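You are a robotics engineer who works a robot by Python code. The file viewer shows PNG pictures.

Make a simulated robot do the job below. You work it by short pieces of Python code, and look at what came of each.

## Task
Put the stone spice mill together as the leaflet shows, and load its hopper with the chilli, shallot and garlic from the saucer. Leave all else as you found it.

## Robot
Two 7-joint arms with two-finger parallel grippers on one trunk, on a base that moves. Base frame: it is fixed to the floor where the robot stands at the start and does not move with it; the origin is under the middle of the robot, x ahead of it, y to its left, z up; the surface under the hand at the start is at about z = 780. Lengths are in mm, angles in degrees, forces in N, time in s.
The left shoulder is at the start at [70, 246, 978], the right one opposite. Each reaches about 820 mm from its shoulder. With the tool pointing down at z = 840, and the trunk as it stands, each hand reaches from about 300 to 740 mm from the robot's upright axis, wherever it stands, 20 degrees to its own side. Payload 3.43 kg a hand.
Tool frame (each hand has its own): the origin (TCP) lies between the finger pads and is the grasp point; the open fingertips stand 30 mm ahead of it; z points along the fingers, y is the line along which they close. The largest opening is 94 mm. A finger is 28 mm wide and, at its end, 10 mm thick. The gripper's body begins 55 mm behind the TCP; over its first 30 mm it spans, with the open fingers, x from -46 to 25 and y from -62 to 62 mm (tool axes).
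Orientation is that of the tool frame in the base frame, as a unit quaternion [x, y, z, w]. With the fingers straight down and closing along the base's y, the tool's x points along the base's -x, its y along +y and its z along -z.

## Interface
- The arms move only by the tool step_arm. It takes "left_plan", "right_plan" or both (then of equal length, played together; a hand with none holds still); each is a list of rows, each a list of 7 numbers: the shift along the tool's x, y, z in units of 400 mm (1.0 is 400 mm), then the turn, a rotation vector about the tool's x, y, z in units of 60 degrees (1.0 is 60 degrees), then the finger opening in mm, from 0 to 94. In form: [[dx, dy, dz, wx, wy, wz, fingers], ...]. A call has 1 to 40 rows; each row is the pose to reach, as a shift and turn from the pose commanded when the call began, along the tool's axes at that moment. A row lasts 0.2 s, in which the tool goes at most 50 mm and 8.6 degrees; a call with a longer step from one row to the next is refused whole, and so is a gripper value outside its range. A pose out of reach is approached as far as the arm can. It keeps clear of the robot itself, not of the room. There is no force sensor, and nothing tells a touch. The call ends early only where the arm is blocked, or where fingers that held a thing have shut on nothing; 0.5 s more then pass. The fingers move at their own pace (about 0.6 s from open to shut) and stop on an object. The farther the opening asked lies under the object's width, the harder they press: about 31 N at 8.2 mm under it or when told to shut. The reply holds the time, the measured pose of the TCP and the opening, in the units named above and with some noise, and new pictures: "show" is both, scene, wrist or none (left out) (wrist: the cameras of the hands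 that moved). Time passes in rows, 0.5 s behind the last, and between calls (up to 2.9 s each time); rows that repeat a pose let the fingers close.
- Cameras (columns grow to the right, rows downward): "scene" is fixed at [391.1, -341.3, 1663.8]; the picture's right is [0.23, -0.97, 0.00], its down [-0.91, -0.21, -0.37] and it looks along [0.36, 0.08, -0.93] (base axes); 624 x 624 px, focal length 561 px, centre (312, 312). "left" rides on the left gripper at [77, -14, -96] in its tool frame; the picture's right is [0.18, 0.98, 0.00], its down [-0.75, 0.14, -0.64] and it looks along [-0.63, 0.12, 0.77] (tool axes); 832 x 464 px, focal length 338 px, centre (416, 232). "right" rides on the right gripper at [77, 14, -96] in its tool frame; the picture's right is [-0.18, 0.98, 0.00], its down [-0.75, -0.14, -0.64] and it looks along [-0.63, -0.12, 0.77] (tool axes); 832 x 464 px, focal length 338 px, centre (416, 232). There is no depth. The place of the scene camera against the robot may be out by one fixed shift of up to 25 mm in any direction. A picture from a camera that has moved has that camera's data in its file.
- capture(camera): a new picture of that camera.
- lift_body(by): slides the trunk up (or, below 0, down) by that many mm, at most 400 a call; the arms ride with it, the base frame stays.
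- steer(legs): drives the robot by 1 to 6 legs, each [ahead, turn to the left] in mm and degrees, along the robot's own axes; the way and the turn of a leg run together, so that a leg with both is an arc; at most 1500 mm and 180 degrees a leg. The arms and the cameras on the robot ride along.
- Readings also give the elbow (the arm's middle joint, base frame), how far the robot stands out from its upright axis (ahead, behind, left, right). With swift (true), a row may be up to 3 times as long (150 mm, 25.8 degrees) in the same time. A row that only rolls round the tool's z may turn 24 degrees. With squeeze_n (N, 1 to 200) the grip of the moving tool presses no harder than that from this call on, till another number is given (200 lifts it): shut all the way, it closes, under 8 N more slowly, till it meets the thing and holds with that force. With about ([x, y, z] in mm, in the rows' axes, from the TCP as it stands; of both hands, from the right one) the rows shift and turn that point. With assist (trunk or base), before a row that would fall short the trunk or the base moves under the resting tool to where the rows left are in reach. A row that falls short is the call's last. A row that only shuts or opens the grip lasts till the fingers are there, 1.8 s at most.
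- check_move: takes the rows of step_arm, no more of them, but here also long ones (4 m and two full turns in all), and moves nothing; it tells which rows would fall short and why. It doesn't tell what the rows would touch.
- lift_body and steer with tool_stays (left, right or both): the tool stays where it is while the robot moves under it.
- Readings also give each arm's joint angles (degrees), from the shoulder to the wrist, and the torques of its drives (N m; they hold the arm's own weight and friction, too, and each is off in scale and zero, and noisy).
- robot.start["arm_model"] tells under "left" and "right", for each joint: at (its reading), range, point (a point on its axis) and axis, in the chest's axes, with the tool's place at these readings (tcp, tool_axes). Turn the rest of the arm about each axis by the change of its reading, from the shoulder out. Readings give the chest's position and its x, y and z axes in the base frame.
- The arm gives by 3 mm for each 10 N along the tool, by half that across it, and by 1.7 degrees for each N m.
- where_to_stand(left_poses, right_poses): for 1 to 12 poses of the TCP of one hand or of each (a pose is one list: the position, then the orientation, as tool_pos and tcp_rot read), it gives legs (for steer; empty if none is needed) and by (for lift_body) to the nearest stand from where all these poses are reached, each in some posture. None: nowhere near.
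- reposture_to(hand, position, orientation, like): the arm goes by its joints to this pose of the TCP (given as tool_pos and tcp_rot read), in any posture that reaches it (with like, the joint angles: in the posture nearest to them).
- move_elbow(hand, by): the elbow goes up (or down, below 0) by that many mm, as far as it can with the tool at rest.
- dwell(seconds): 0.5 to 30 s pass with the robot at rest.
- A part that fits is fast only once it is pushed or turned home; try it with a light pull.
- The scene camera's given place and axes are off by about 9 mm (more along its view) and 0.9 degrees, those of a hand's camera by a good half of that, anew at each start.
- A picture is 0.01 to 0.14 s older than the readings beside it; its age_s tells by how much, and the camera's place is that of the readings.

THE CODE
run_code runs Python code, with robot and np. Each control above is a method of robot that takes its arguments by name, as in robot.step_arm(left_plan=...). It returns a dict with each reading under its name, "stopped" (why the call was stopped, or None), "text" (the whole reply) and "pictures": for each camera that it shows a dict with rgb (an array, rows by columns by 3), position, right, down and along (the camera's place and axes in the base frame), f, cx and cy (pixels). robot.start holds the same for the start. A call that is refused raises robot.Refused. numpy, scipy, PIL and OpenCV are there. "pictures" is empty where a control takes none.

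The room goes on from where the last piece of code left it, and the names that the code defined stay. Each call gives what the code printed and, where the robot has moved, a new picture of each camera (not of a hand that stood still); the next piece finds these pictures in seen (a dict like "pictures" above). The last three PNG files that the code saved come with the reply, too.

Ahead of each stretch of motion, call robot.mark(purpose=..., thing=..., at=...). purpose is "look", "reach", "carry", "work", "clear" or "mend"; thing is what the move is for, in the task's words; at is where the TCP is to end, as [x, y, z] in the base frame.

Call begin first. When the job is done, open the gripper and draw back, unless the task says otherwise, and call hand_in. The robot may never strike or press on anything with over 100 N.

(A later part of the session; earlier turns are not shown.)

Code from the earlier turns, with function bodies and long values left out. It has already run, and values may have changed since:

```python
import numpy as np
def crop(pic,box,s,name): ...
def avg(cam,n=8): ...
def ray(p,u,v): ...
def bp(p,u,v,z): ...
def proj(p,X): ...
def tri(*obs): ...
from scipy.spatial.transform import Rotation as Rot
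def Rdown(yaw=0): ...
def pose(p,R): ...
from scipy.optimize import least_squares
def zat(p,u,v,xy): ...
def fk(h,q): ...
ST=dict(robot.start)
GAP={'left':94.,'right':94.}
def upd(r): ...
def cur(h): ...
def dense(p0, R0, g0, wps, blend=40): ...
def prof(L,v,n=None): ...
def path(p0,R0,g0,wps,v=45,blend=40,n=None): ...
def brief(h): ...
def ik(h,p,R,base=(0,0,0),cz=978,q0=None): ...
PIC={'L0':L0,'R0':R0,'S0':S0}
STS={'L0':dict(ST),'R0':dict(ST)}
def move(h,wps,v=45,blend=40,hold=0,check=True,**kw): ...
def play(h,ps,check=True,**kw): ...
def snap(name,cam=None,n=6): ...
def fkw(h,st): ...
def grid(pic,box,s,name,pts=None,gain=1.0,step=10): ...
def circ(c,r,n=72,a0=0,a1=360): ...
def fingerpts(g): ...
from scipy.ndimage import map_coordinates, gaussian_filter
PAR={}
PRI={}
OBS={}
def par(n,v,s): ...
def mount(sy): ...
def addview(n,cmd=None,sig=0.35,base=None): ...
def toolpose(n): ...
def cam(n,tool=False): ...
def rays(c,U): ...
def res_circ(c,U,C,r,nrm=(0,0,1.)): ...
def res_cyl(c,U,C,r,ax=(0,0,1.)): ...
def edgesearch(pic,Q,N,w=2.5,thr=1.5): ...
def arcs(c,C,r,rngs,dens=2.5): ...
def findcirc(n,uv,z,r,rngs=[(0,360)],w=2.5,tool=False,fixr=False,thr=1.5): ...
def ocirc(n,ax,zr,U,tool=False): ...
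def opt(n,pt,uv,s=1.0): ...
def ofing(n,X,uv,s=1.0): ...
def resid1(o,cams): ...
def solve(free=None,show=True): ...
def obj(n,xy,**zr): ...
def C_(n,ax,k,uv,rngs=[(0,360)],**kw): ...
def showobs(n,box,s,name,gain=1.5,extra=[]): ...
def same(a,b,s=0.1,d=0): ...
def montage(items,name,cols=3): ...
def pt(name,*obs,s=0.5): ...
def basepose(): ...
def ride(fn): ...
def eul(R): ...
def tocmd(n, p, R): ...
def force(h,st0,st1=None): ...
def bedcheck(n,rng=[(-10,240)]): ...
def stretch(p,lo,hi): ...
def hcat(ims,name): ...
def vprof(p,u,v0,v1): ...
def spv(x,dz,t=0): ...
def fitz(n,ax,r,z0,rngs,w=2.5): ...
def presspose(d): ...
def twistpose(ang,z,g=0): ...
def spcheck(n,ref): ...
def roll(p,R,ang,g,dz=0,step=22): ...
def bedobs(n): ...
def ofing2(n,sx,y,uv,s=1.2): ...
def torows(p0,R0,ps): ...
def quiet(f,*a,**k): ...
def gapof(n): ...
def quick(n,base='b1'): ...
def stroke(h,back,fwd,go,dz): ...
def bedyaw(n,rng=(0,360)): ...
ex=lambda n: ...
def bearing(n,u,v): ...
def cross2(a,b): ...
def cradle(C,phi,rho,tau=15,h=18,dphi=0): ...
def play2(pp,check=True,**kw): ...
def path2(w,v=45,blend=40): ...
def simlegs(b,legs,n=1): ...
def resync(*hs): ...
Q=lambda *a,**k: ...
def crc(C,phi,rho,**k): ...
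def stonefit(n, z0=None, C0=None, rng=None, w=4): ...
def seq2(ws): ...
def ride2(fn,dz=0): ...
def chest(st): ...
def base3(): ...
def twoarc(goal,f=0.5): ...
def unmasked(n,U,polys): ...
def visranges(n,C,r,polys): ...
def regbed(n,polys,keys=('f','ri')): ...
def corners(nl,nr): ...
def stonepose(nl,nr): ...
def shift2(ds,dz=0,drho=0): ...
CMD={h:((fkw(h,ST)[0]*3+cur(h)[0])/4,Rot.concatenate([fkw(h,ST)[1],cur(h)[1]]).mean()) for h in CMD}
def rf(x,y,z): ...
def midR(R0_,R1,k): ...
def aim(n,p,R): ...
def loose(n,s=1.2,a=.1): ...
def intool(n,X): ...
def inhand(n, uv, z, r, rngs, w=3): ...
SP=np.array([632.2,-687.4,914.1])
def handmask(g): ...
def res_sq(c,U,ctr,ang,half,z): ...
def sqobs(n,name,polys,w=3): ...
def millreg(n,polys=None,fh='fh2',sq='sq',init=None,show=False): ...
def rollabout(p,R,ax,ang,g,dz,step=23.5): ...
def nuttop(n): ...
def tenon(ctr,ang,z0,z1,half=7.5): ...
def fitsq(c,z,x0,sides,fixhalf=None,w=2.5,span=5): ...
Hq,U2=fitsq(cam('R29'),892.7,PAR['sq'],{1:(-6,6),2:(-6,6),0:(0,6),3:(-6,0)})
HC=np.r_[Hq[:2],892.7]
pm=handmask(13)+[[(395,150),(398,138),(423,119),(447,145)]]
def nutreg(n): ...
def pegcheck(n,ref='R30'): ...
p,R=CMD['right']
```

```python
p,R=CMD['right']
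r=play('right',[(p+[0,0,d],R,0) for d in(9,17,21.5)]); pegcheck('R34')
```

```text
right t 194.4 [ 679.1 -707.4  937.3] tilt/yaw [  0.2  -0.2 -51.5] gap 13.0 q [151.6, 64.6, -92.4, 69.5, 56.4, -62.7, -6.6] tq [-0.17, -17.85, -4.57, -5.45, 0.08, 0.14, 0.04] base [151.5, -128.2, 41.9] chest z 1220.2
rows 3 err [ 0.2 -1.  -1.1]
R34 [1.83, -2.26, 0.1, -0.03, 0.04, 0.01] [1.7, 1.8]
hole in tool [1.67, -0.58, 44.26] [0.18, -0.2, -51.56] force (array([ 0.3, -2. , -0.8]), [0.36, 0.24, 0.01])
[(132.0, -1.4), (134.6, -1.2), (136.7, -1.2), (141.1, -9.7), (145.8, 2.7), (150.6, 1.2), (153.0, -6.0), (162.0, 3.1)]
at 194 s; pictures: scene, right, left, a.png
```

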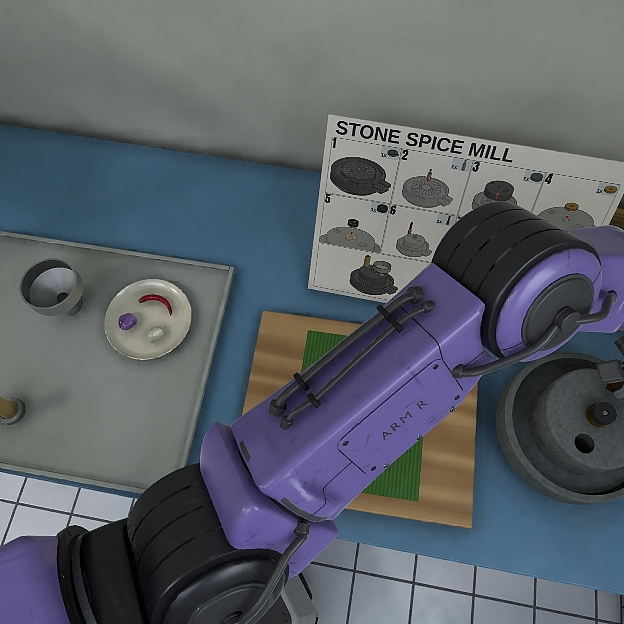

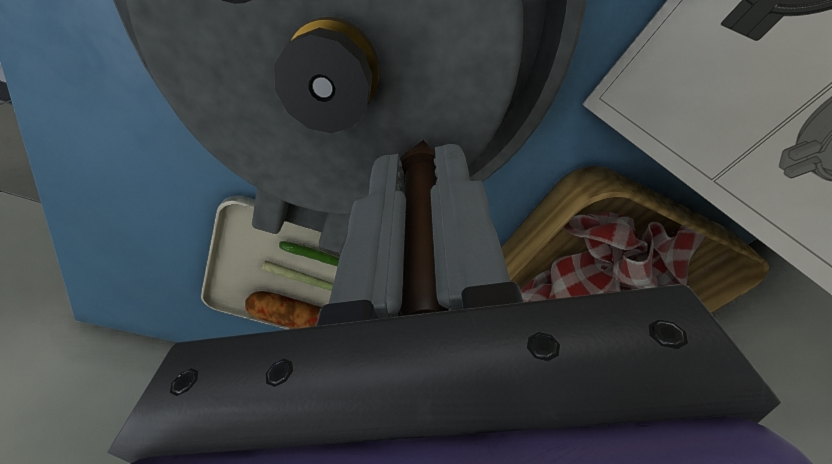

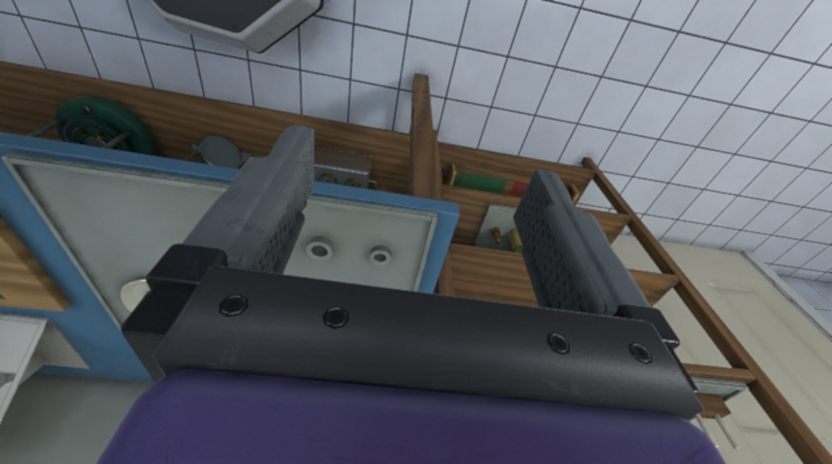

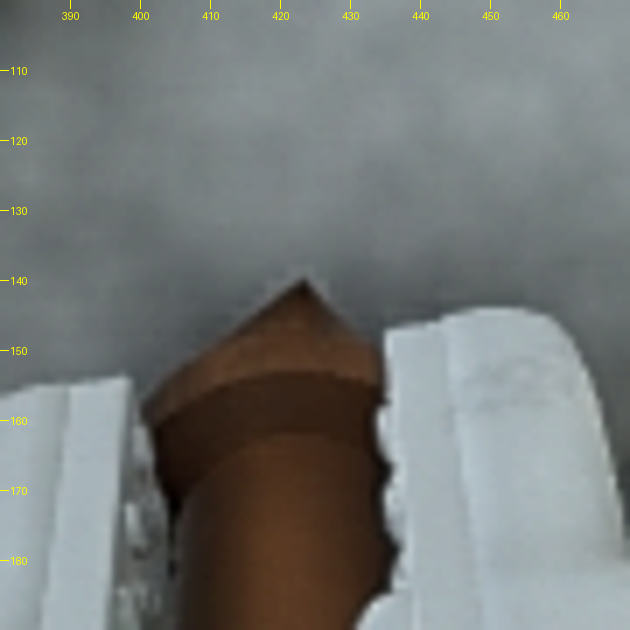

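```python
obj('pg',PAR['pgh'],c=(818,11),cb=(813,11)); PRI['pg']=(PAR['pgh'].copy(),np.array([.5,.5]))
OBS['pgr']=('x','-',lambda:np.array([(PAR['pg_c'][1]-PAR['pg_cb'][1])/.05]),('pg_c','pg_cb'))
C_('L2','pg','cb',None,[(75,195)],w=2);C_('L2','pg','c',None,[(0,40),(240,275)],w=2);C_('L1','pg','cb',None,[(75,195)],w=1.5);C_('L1','pg','c',None,[(5,40),(240,270)],w=1.5)
C_('R27','pg','cb',None,[(180,280)],w=1.2);C_('R27','pg','c',None,[(100,135),(-30,0)],w=1.2);C_('R6','pg','c',None,[(80,110),(220,260)],w=1.2)
solve(free=['pg','pg_c','pg_cb'])
fitz('L2','pgh',18.84,786,[(90,170)])
print(intool('R28',np.r_[PAR['pg'],PAR['pg_cb'][0]]).tolist())
ct=cam('R29',True); rr=PAR['pg_c'][1]
for z in(36,37,38,39,40): print(z,bp(ct,422,147,z)-[rr,0,0],bp(ct,422,152.9,z-(PAR['pg_c'][0]-PAR['pg_cb'][0]))-[rr,0,0],bp(ct,422,161.8,z-(PAR['pg_c'][0]-PAR['pg_cb'][0]))-[7,0,0])
hcat([showobs('R27',(390,60,460,180),7,None,2.5),showobs('L2',(160,90,280,200),7,None,2.5)],'a.png')
hcat([grid(PIC[n],(395,132,445,168),10,None,[proj(cam(n),tenon(Hq[:2],Hq[2],892.7,892.7,7.87))],3) for n in('R32','R33','R34')],'b.png')
montage([('R20',314,140,25,5),('R22',338,61,38,5),('R29',421,120,25,5)],'c.png')
```

```text
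L2 circ [466.54, 253.65, 10.9] z 813.0 n 20 / 21 rms 0.12
L2 circ [466.78, 253.41, 10.81] z 818.0 n 13 / 13 rms 0.23
L1 circ [468.48, 252.91, 12.78] z 813.0 n 15 / 17 rms 0.31
L1 circ [466.88, 253.38, 10.75] z 818.0 n 7 / 7 rms 0.1
R27 circ [464.22, 252.99, 9.44] z 813.0 n 8 / 9 rms 0.32
R27 circ [466.91, 253.83, 10.86] z 818.0 n 7 / 7 rms 0.08
R6 circ [467.06, 253.46, 10.82] z 818.0 n 4 / 4 rms 0.0
pg [466.58, 253.6] +- [0.05, 0.04]
pg_c [817.9, 11.0] +- [0.14, 0.05]
pg_cb [813.21, 11.11] +- [0.14, 0.06]
bad [(('L1', 'pg_cb', 'c'), 13.0), (('R27', 'pg_cb', 'c'), 17.2)]
L2 pgh z 785.96 22 rms 0.11
[1.38, -0.68, 38.08]
36 [ 2.4  1.9 36. ] [ 2.2  1.8 31.3] [ 2.4  1.2 31.3]
37 [ 2.   1.9 37. ] [ 1.7  1.8 32.3] [ 1.8  1.1 32.3]
38 [ 1.5  1.8 38. ] [ 1.2  1.7 33.3] [ 1.3  1.  33.3]
39 [ 1.   1.7 39. ] [ 0.7  1.6 34.3] [ 0.8  0.9 34.3]
40 [ 0.5  1.7 40. ] [ 0.2  1.5 35.3] [ 0.2  0.8 35.3]
at 194 s; pictures: a.png, b.png, c.png
```

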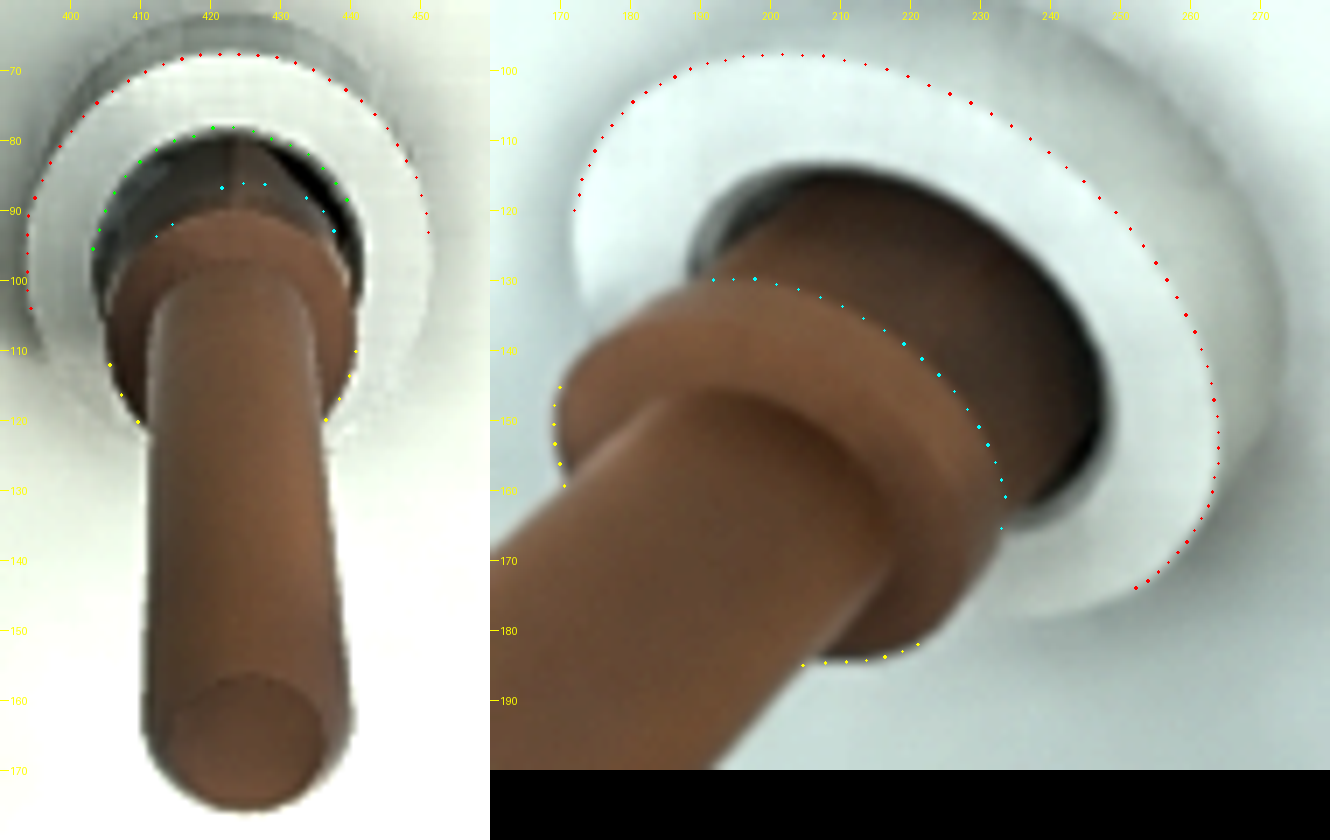

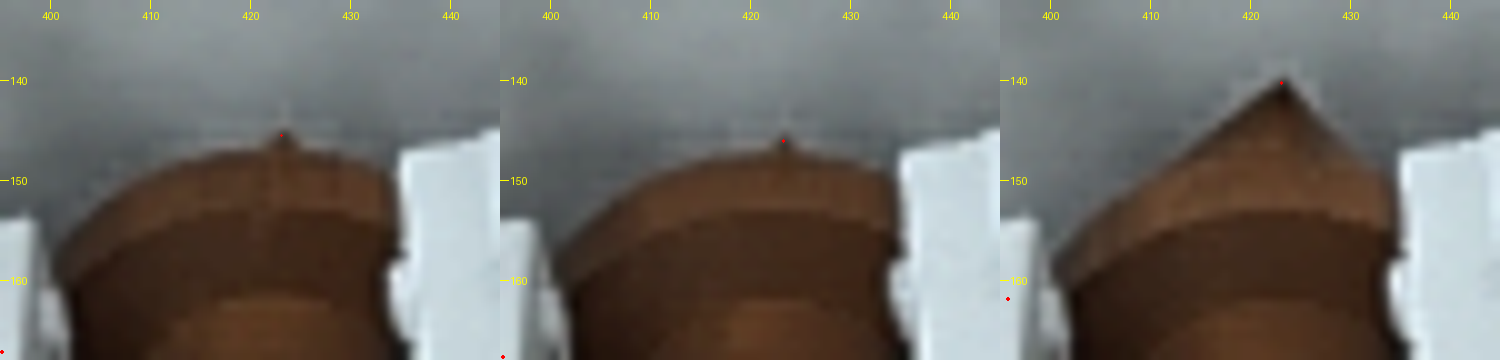

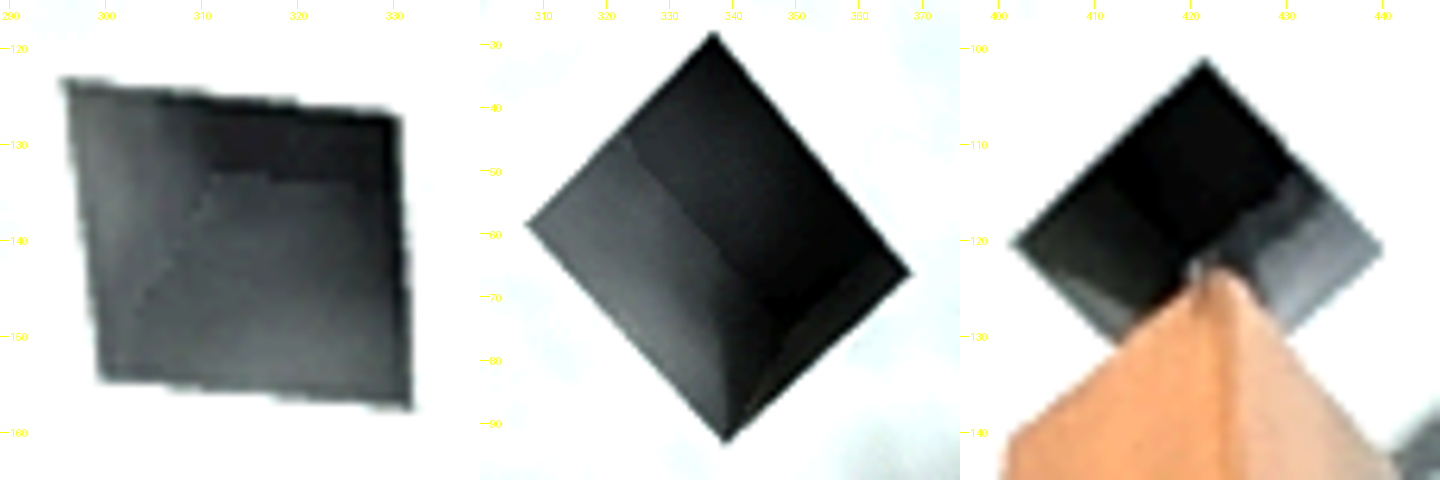

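```python
for k in [k for k in OBS if isinstance(k,tuple) and isinstance(k[1],str) and k[1].startswith('pg_')]: del OBS[k]
for n,top,bot in[('R20',(299,154.5),(311.3,132.5)),('R22',(338.7,93),(347.5,73.5))]:
    c=cam(n); T0=bp(c,*top,892.7); print(n,T0,zat(c,*bot,T0),[(d,proj(c,T0-[0,0,d]).round(1).tolist()) for d in(24,26,28,30)])
def st2(n,lo,hi):
    PIC['tmp'+n]=stretch(PIC[n],lo,hi); return 'tmp'+n
montage([(st2('R20',3,28),314,140,20,1,[proj(cam('R20'),tenon(Hq[:2],Hq[2],892.7,892.7-25,7.87))]),(st2('R22',0,12),342,70,24,1,[proj(cam('R22'),tenon(Hq[:2],Hq[2],892.7,892.7-25,7.87))]),(st2('R26',0,12),342,70,24,1,[proj(cam('R26'),tenon(Hq[:2],Hq[2],892.7,892.7-25,7.87))])],'c.png')
```

```text
R20 [ 689.3 -703.   892.7] [ 689.3 -703.   867.4] [(24, [310.8, 133.5]), (26, [311.7, 132.0]), (28, [312.5, 130.4]), (30, [313.4, 128.9])]
R22 [ 674.7 -697.2  892.7] [ 675.2 -697.3  867.3] [(24, [348.1, 75.2]), (26, [348.8, 73.9]), (28, [349.5, 72.6]), (30, [350.1, 71.4])]
at 194 s; pictures: c.png
```

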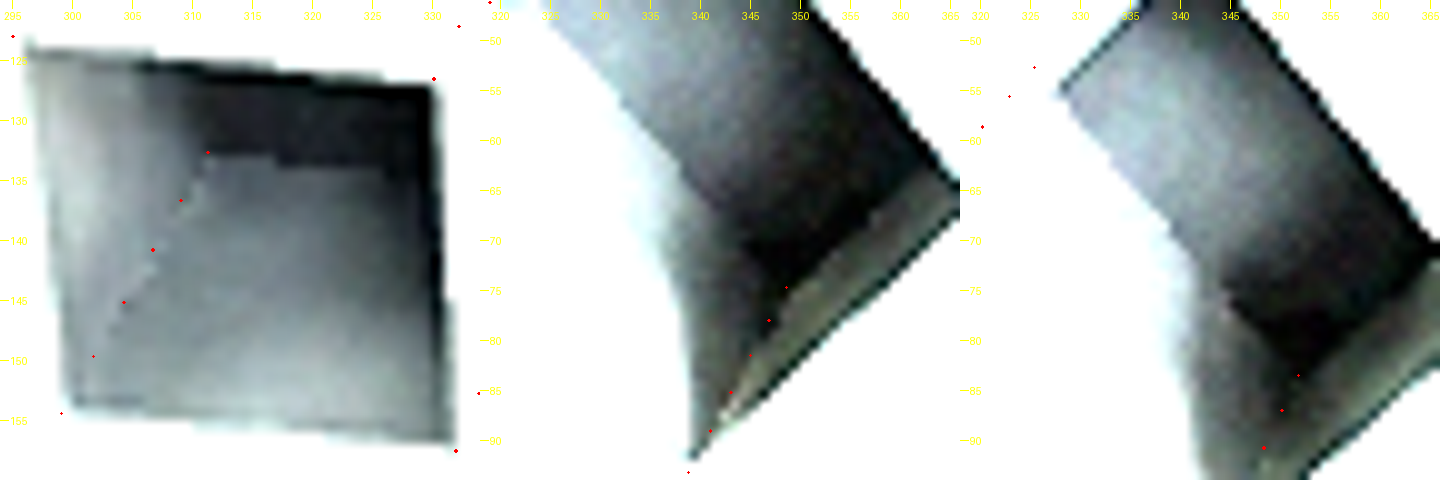

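```python
p,R=CMD['right']; CC=tocmd('R34',SP,R)[0]; CC[2]=0; pK=p+[0,0,-6.5]; RK=R; print(CC,pK)
def crank(a): D=Rot.from_euler('z',a,degrees=True); return (CC+D.apply(pK-CC),D*RK,0)
print(robot.check_move(right_plan=torows(p,R,[crank(a) for a in range(0,130,8)]))['text'])
robot.mark(purpose='work',thing='runner stone',at=crank(117)[0].round(1).tolist())
r=play('right',[(p+[0,0,-4],R,0)]+[crank(a) for a in(0,3,8,14,20)]); quick('R35','b4'); print(force('right',STS['R34']))
S35=snap('S35')
def fhangle(n,a0):
    a=np.radians(a0); c=cam(n); best=None
    for d in np.radians(np.arange(-30,30,.5)):
        U=proj(c,np.vstack([circ([*(SP[:2]+44*np.array([np.cos(a+d),np.sin(a+d)])),892.7],rr,24) for rr in(8,11.5)])); g=map_coordinates(c['rgbf'].mean(2),[U[:,1]-.5,U[:,0]-.5],order=1,mode='nearest').mean()
        if best is None or g<best[0]: best=(g,np.degrees(a+d))
    return best
print(fhangle('S30',159),fhangle('S35',175))
hcat([grid(PIC[n],(490,340,624,510),5,None,None,2) for n in('S30','S35')],'a.png')
```

```text
[ 630.8 -685.5    0. ] [ 678.9 -706.4  931.9]
every row is in reach
right t 196.2 [ 681.  -694.9  932.1] tilt/yaw [ -0.9  -0.4 -31.3] gap 12.9 q [152.5, 62.3, -90.1, 73.4, 51.6, -58.0, -26.0] tq [3.57, -15.24, 1.33, -3.75, 1.14, -1.43, 0.06] base [151.4, -128.3, 41.9] chest z 1220.2
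rows 6 err [-2.1 -6.2  0.2]
(array([-4.6, -9.5,  5.3]), [-0.63, -0.19, -0.01])
(np.float64(9.25816376991739), np.float64(159.0)) (np.float64(18.342786523646776), np.float64(166.5))
at 196 s; pictures: scene, right, a.png
```

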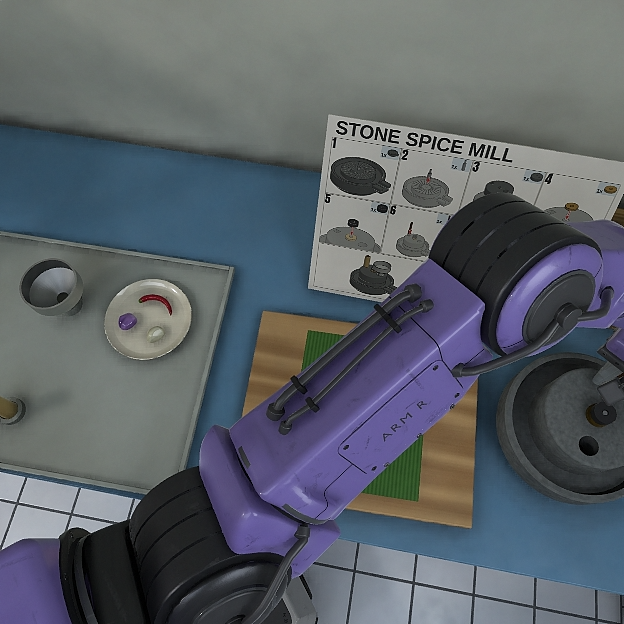

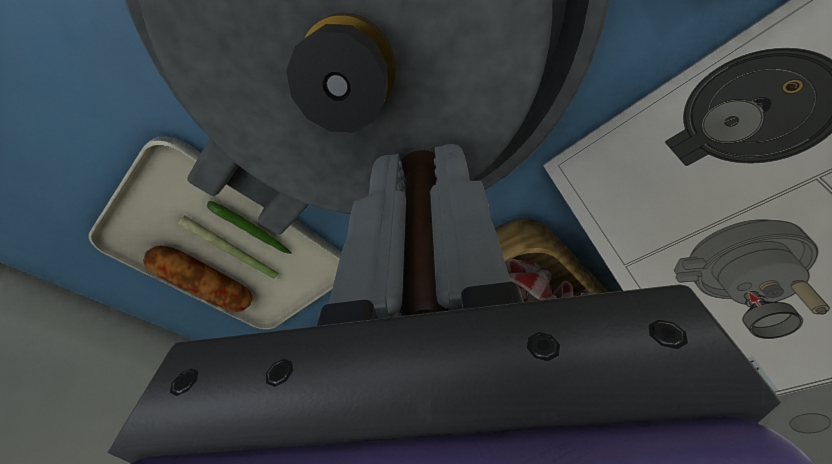

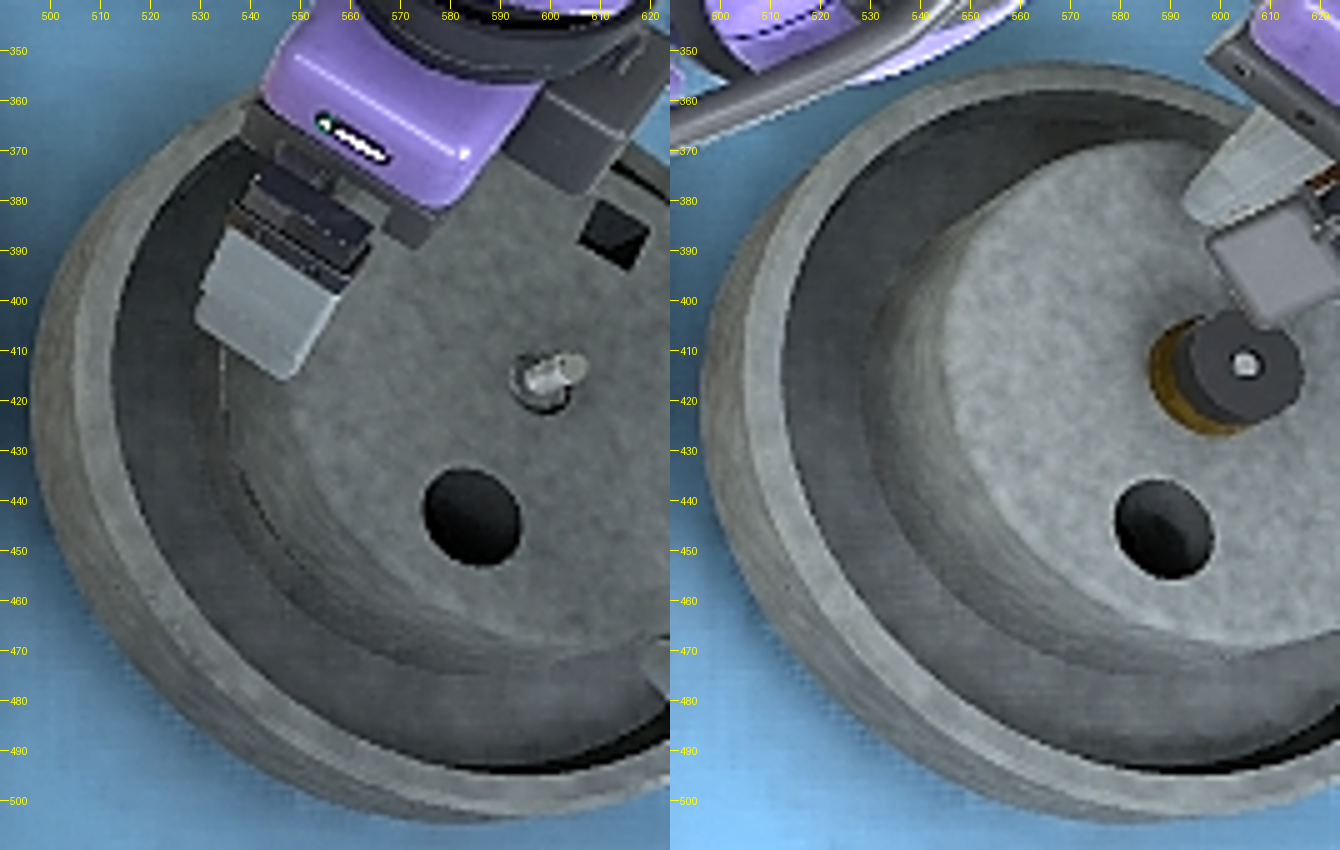

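```python
r=play('right',[crank(a) for a in list(20+prof(107,8))+[122,118]]); quick('R36','b4'); print(force('right',STS['R34']))
print(fhangle('R36',274)); print(vprof(PIC['R36'],421,110,180))
```

```text
right t 200.3 [ 628.6 -634.6  931.7] tilt/yaw [-0.4 -0.  67. ] gap 12.9 q [154.4, 51.7, -91.3, 96.6, 56.2, -47.1, -139.6] tq [-0.26, -11.6, -4.66, -1.36, -0.26, -0.32, 0.35] base [151.5, -128.3, 41.9] chest z 1221.3
rows 18 err [ 1.9 -1.4 -0.2]
(array([ 5.7, -0.6,  9.4]), [-0.27, 0.14, 0.3])
(np.float64(54.226783336636935), np.float64(245.00000000000003))
[(128.4, -1.4), (137.5, -1.3), (141.2, -2.3), (150.2, -7.8)]
at 200 s; pictures: scene, right
```

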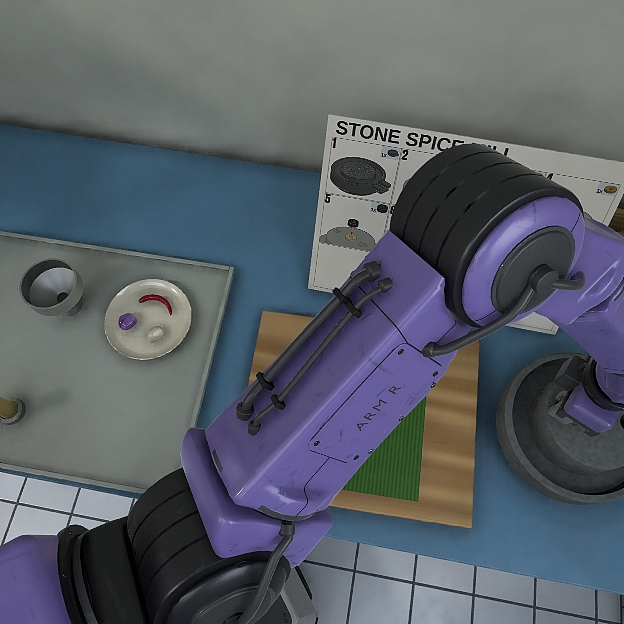

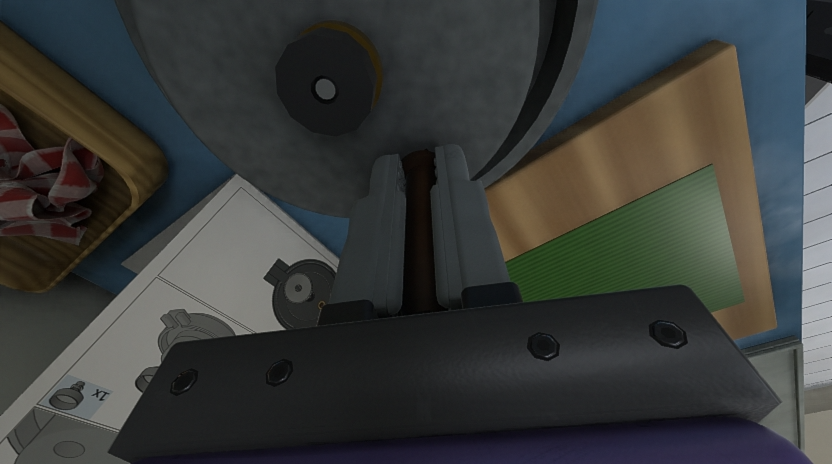

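```python
p,R=CMD['right']; robot.mark(purpose='clear',thing='handle peg',at=(p+[0,0,95]).round(1).tolist())
p=p+[1,0,1.5]; ps=[(p,R,0),(p,R,40)]+path(p,R,40,[(p+[0,0,95],R,48)],v=40)
r=play('right',ps); quick('R37','b4')
pm2=handmask(48)+[[(400,80),(445,80),(445,180),(400,180)]]
quiet(millreg,'R37',pm2,fh=None,sq=None); nutreg('R37')
def nutang(n):
    c=cam(n); t=np.arange(0,360,2.); Qs,Ns=arcs(c,np.r_[PAR['nu2'],915.4],14.75,[(0,360)],1.2); U=edgesearch(c,Qs,Ns,2,.8); X=np.array([bp(c,*u,915.4) for u in U])[:,:2]-PAR['nu2']; a=np.arctan2(X[:,1],X[:,0]); rr=np.linalg.norm(X,axis=1)
    A=np.stack([0*a+1,np.cos(a),np.sin(a),np.cos(12*a),np.sin(12*a)],1); k=np.linalg.lstsq(A,rr,rcond=None)[0]; return round(float(np.degrees(np.arctan2(k[4],k[3]))/12),1),round(float(np.hypot(k[3],k[4])),2)
print([nutang(n) for n in('R29','R34','R37')])
showobs('R37',(230,0,560,220),4.5,'a.png',2.2)
```

```text
right t 202.2 [ 628.9 -634.5 1027.5] tilt/yaw [-0.1 -0.2 66.6] gap 47.9 q [154.8, 39.6, -97.7, 99.3, 56.2, -60.5, -132.4] tq [1.2, -14.37, -5.15, -5.72, -0.01, 0.03, 0.09] base [151.5, -128.2, 41.9] chest z 1220.9
rows 6 err [ 1.2 -1.3 -0.9]
R37 [0.79, -1.85, -0.08, 0.08, 0.06, 0.0] [1.4, 0.8]
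[(-0.4, 0.15), (-0.4, 0.18), (-3.0, 0.13)]
at 202 s; pictures: scene, right, a.png
```

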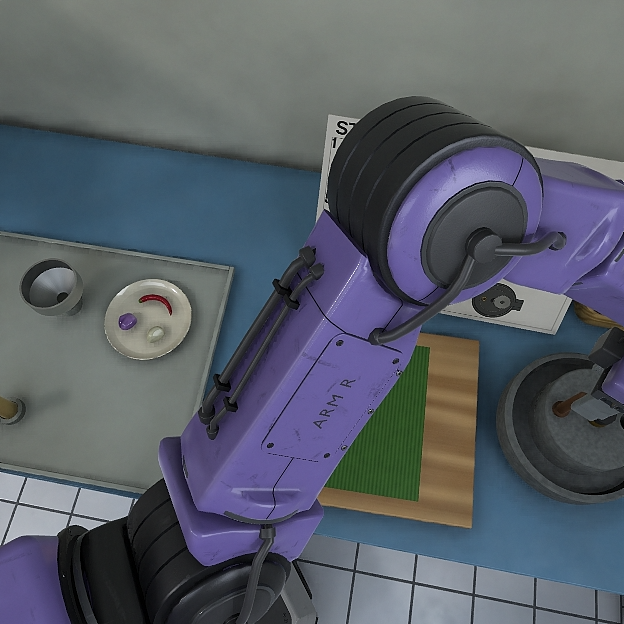

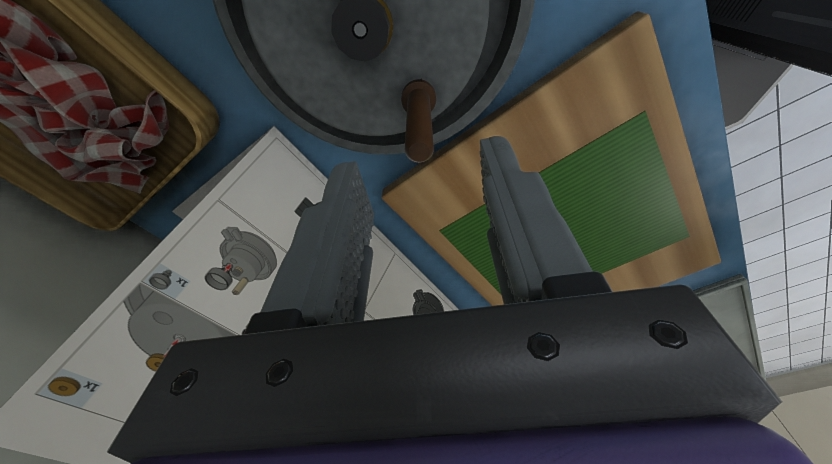

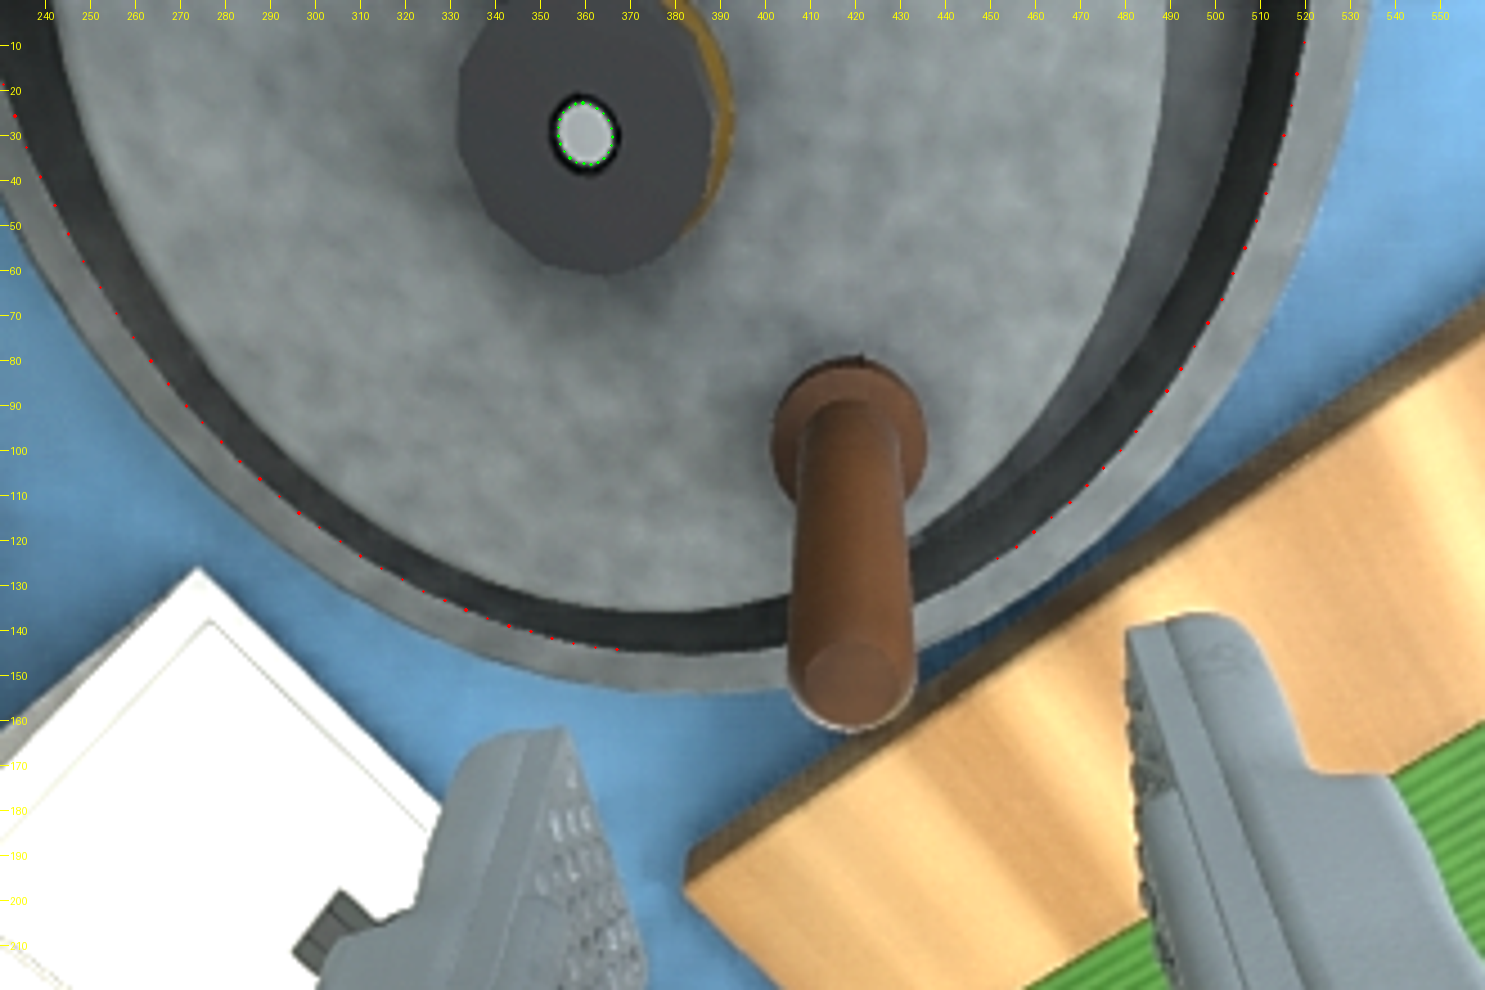

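```python
def nutfit(n,rng=None):
    c=cam(n); y=eul(toolpose(n)[1])[2]; U0=quiet(findcirc,n,np.r_[PAR['nu2'],914.1],914.1,3.1,w=4); C0=bp(c,*U0.mean(0),914.1)
    U=edgesearch(c,*arcs(c,np.r_[C0[:2],915.4],14.75,rng or [(y-120,y+30)],.8),3,1.5); X=np.array([bp(c,*u,915.4) for u in U])[:,:2]
    def f(x):
        d=X-x[:2]; a=(np.degrees(np.arctan2(d[:,1],d[:,0]))-x[2])%30-15; return np.linalg.norm(d,axis=1)*np.cos(np.radians(a))-x[3]
    s=min([least_squares(f,[*C0[:2],a0,14.5],loss='soft_l1',f_scale=.05) for a0 in(-10,0,10)],key=lambda s:s.cost); print(n,s.x.round(2).tolist(),len(U),np.median(np.abs(s.fun)).round(3)); return U
for n in('R35','R36'): PAR['v'+n][:]=PAR['vR34']
Us={n:nutfit(n) for n in('R29','R32','R34','R35','R36','R37')}
montage([(n,*Us[n].mean(0)+[15,-20],60,2.5,[Us[n]]) for n in('R34','R35','R36')],'a.png')
```

```text
R29 [632.19, -687.67, -0.19, 14.55] 66 0.029
R32 [632.13, -687.58, 0.09, 14.64] 66 0.018
R34 [632.18, -687.61, 0.19, 14.52] 66 0.02
R35 [633.01, -688.1, 0.46, 14.57] 66 0.018
R36 [632.37, -688.83, 0.04, 14.72] 66 0.021
R37 [632.03, -687.67, -0.49, 14.59] 66 0.046
at 202 s; pictures: a.png
```

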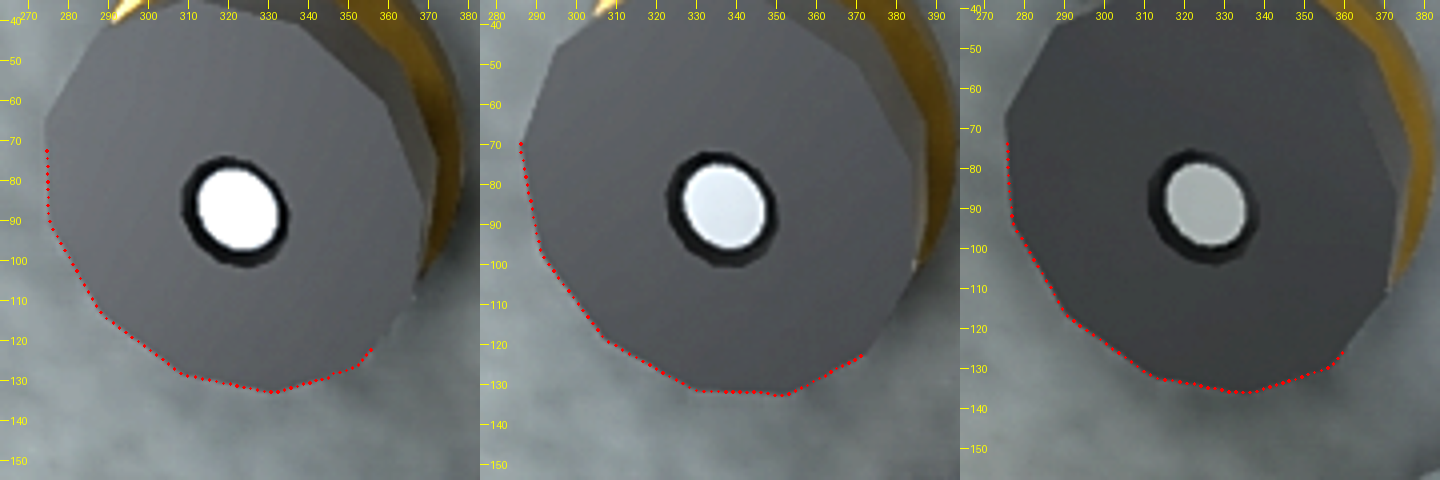

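```python
p,R=CMD['right']; print(PAR['slt'],PAR['slt_o'],PAR['slt_i'])
robot.mark(purpose='reach',thing='handle sleeve',at=[471,164,850])
r=move('right',[([670,-400,1015],Rdown(65),50),([650,-80,975],Rdown(62),52),([471.8,164.3,930],Rdown(60),52),([471.8,164.3,900],Rdown(60),52)],v=48,blend=[200,200,20]); quick('R38','b4')
loose('R38'); C_('R38','slt','i',None,w=3);C_('R38','slt','o',None,[(-30,140)],w=3);C_('R38','slh','o',None,[(160,310)]); solve(free=['vR38'],show=['v']); print(intool('R38',np.r_[PAR['slt'],PAR['slt_o'][0]]).tolist(),eul(toolpose('R38')[1]))
```

```text
[471.3 163.7] [850.  13.] [850.    7.5]
right t 208.8 [471.8 164.8 900.3] tilt/yaw [-0.2 -0.1 60.2] gap 50.5 q [120.2, -7.6, 35.9, 96.6, -36.7, -43.7, 60.4] tq [15.17, 3.52, 3.43, -4.12, 0.02, 0.15, 0.02] base [151.5, -128.3, 41.9] chest z 1221.1
rows 21 err [0.  0.5 0.3]
R38 circ [470.9, 164.76, 7.67] z 849.9624425429938 n 39 / 39 rms 0.09
R38 circ [470.81, 164.66, 13.03] z 850.0395271658965 n 31 / 31 rms 0.08
R38 circ [470.93, 164.74, 21.14] z 797.8449010676916 n 37 / 37 rms 0.13
vR38 [0.63, -0.81, -0.44, -0.06, 0.01, 0.0] +- [0.14, 0.17, 0.25, 0.08, 0.08, 0.1]
bad []
[1.59, 0.26, 50.25] [-0.13, -0.08, 60.12]
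at 209 s; pictures: scene, right
```

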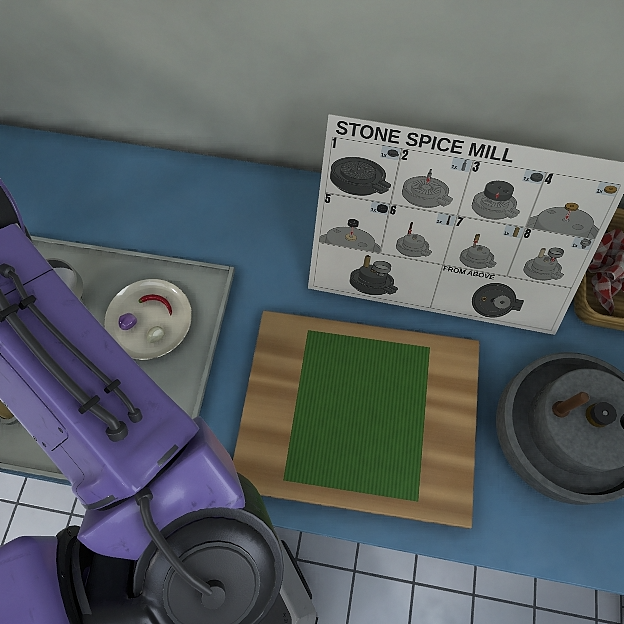

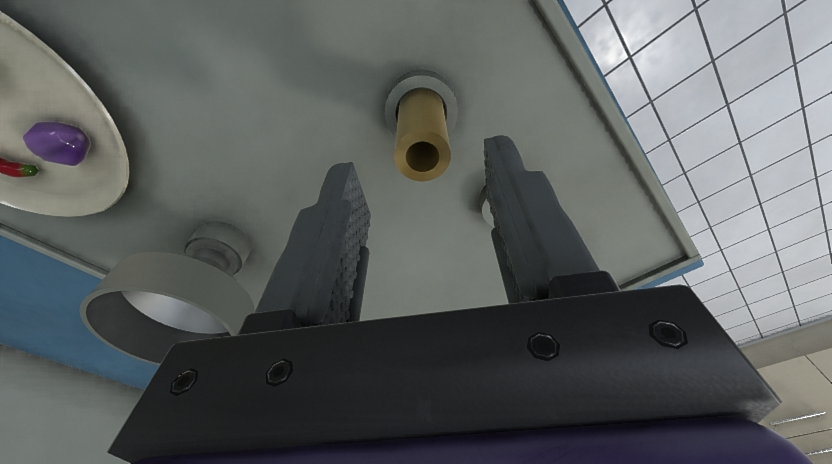

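```python
S38=snap('S38'); p,R=CMD['right']; p=p+R.apply([0,0.3,0])+[0,0,-50]
ps=path(*CMD['right'],GAP['right'],[(p,R,44)],v=25); ps+=[(p,R,0)]
r=play('right',ps); quick('R39','b4'); print(force('right',STS['R38']))
if 22<ST['right_finger_gap']<27:
    robot.mark(purpose='carry',thing='handle sleeve',at=[629,-637,963])
    r=move('right',[(p+[0,0,110],R,0),([665,-110,1030],Rdown(35),0),([690,-430,1088],Rdown(5),0),([629.5,-635.5,1084],Rdown(-20),0)],v=48,blend=[55,180,110]); quick('R40','b4')
    pm2=handmask(25)+[[(385,150),(385,110),(400,50),(445,50),(460,110),(460,150)]]
    quiet(millreg,'R40',pm2,fh=None,sq=None); nutreg('R40')
    showobs('R40',(300,20,520,260),5,'a.png',2)
```

```text
right t 210.6 [471.9 164.8 851.9] tilt/yaw [-0.3  0.  60.2] gap 24.0 q [113.3, -11.7, 31.7, 91.8, -39.1, -38.8, 59.6] tq [14.53, 3.08, 3.53, -3.96, 0.05, 0.03, 0.09] base [151.5, -128.2, 41.9] chest z 1221.1
rows 4 err [0.4 0.3 1.9]
(array([ 0.7, -0.4,  0.9]), [0.2, 0.17, 0.05])
right t 215.9 [ 631.2 -635.5 1082.1] tilt/yaw [ -0.1  -0.  -19.7] gap 24.0 q [153.2, 34.5, -101.3, 98.0, 58.1, -69.9, -41.9] tq [1.0, -13.28, -5.73, -5.77, -0.04, 0.12, 0.01] base [151.5, -128.2, 41.9] chest z 1220.8
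rows 23 err [ 1.7  0.  -1.9]
R40 [1.26, -1.75, 0.3, -0.01, -0.04, 0.0] [1.3, 1.1]
at 216 s; pictures: scene, right, a.png
```

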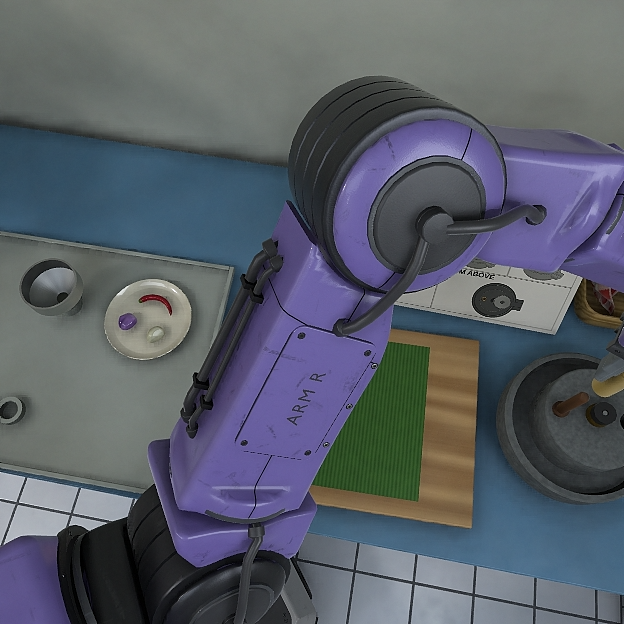

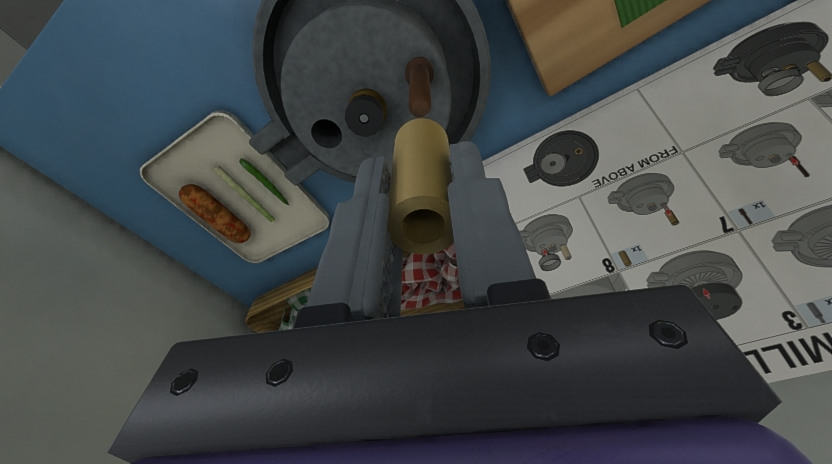

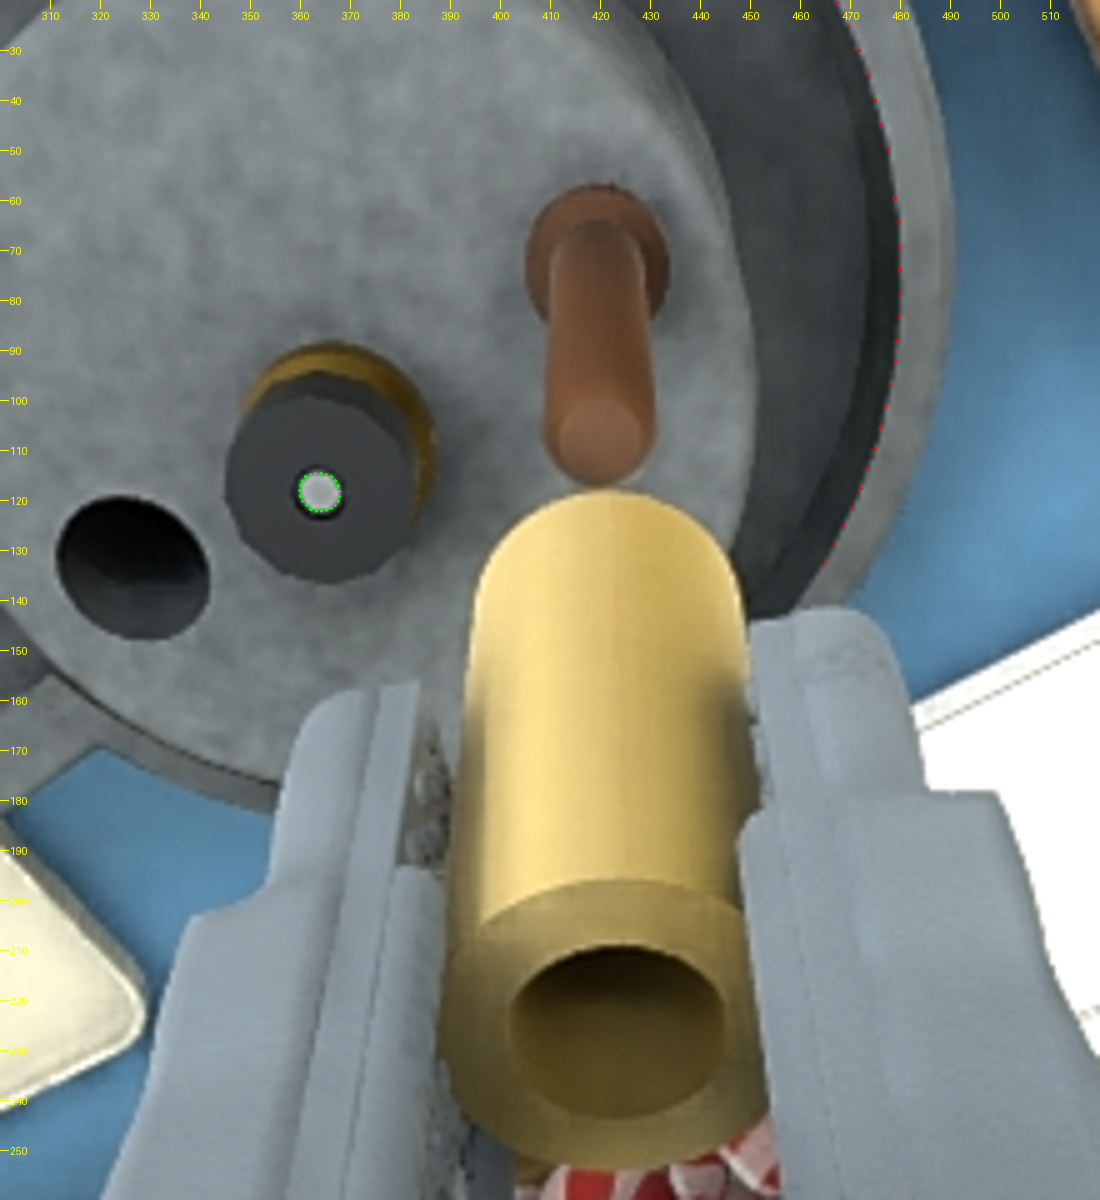

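```python
obj('pt2',[629,-637],t=(970,5.4)); obj('pc2',[629,-637],t=(899.7,11)); obj('fh3',[635,-731],t=(892.7,13.15)); PRI['fh3_t']=(np.array([892.72,13.15]),np.array([.02,.2]))
C_('R37','pt2','t',(419.3,151.5),[(160,340)],w=1.2);C_('R40','pt2','t',(420,107.5),[(70,250)],w=1.2)
C_('R37','pc2','t',(418.7,98),[(110,150),(-30,15),(200,290)],w=1.2);C_('R40','pc2','t',(419.5,73),[(15,70),(-120,-70)],w=1.2);C_('R40','fh3','t',(326.5,133.3))
solve(free=['pt2','pt2_t','pc2','pc2_t','fh3','fh3_t'])
def cylfit(n,C,ax,r,zs,tool=False,w=1.5):
    c=cam(n,tool); ax=np.array(ax,float); out=[]
    for s in(-1,1):
        X=np.array([np.array(C)+ax*z for z in zs]); d=X-c['position']; d-=np.outer(d@ax,ax); L=np.linalg.norm(d,axis=1)[:,None]; d/=L; e=np.cross(d,ax)*s
        Qs=proj(c,X+r*(e*np.sqrt(1-(r/L)**2)-d*r/L)); T=Qs[-1]-Qs[0]; T/=np.linalg.norm(T); out.append(edgesearch(c,Qs,np.tile([-T[1],T[0]],(len(Qs),1)),w))
    return np.vstack(out)
A0=np.r_[PAR['pc2'],900]; ax=np.r_[PAR['pt2']-PAR['pc2'],70]/70
Uc={n:cylfit(n,A0,ax,7,np.linspace(25,64,14)) for n in('R37','R40')}
s=least_squares(lambda x:np.concatenate([res_cyl(cam(n),Uc[n],np.r_[x[:2],969],x[4],np.r_[x[2:4]/70,1]) for n in Uc]),[629,-637,0,0,7],loss='soft_l1',f_scale=.3); print('peg top by shaft',s.x.round(2).tolist(),np.sqrt(np.mean(s.fun**2)).round(2)); PG=s.x.copy()
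Ct,U=inhand('R40',[1.6,0,1],1,13,[(-50,50),(150,230)]); Ub=findcirc('R40',[1.6,0,65],65,13,[(-70,70)],tool=True,fixr=True)
loose('R39',.6);C_('R39','slh','o',None,[(170,300)]); solve(free=['vR39'],show=['v']); print(intool('R39',np.r_[PAR['slt'],850]).tolist(),intool('R39',np.r_[PAR['slt'],786]).tolist()); inhand('R39',[1.6,0,1],1,13,[(-50,50),(150,230)])
hcat([showobs('R37',(390,60,460,180),7,None,2,[Uc['R37']]),showobs('R40',(380,40,460,260),4.5,None,2,[Uc['R40'],U,Ub])],'a.png')
print(np.degrees(np.arctan2(*(PAR['fh3']-PAR['pc2'])[::-1])))
```

```text
R37 circ [630.16, -635.73, 5.33] z 970.0 n 10 / 12 rms 0.15
R40 circ [629.52, -636.0, 4.92] z 970.0 n 12 / 12 rms 0.09
R37 circ [629.07, -637.1, 11.36] z 899.7 n 20 / 20 rms 0.31
R40 circ [629.65, -636.08, 10.98] z 899.7 n 9 / 10 rms 0.09
R40 circ [632.57, -731.31, 13.22] z 892.7 n 36 / 36 rms 0.09
pt2 [629.87, -636.04] +- [0.07, 0.06]
pt2_t [970.39, 5.19] +- [0.24, 0.06]
pc2 [629.74, -636.15] +- [0.09, 0.07]
pc2_t [896.15, 11.47] +- [0.31, 0.05]
fh3 [632.56, -731.3] +- [0.11, 0.12]
fh3_t [892.72, 13.21] +- [0.02, 0.07]
bad []
peg top by shaft [629.82, -636.08, 0.45, 0.28, 6.99] 0.32
R40 in hand [1.56, -0.09, -0.54] 41 rms 0.54
R40 circ [1.08, -0.14, 13.0] z 65 n 24 / 24 rms 0.13
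R39 circ [471.44, 164.87, 21.29] z 797.8449010676916 n 37 / 38 rms 0.15
vR39 [0.18, -0.84, -0.43, -0.01, -0.0, 0.0] +- [0.16, 0.16, 0.52, 0.1, 0.1, 0.1]
bad []
[1.09, -0.6, -0.12] [1.08, -0.39, 63.88]
R39 in hand [1.18, -0.17, -0.31] 41 rms 0.36
-88.30222772093035
at 216 s; pictures: a.png
```

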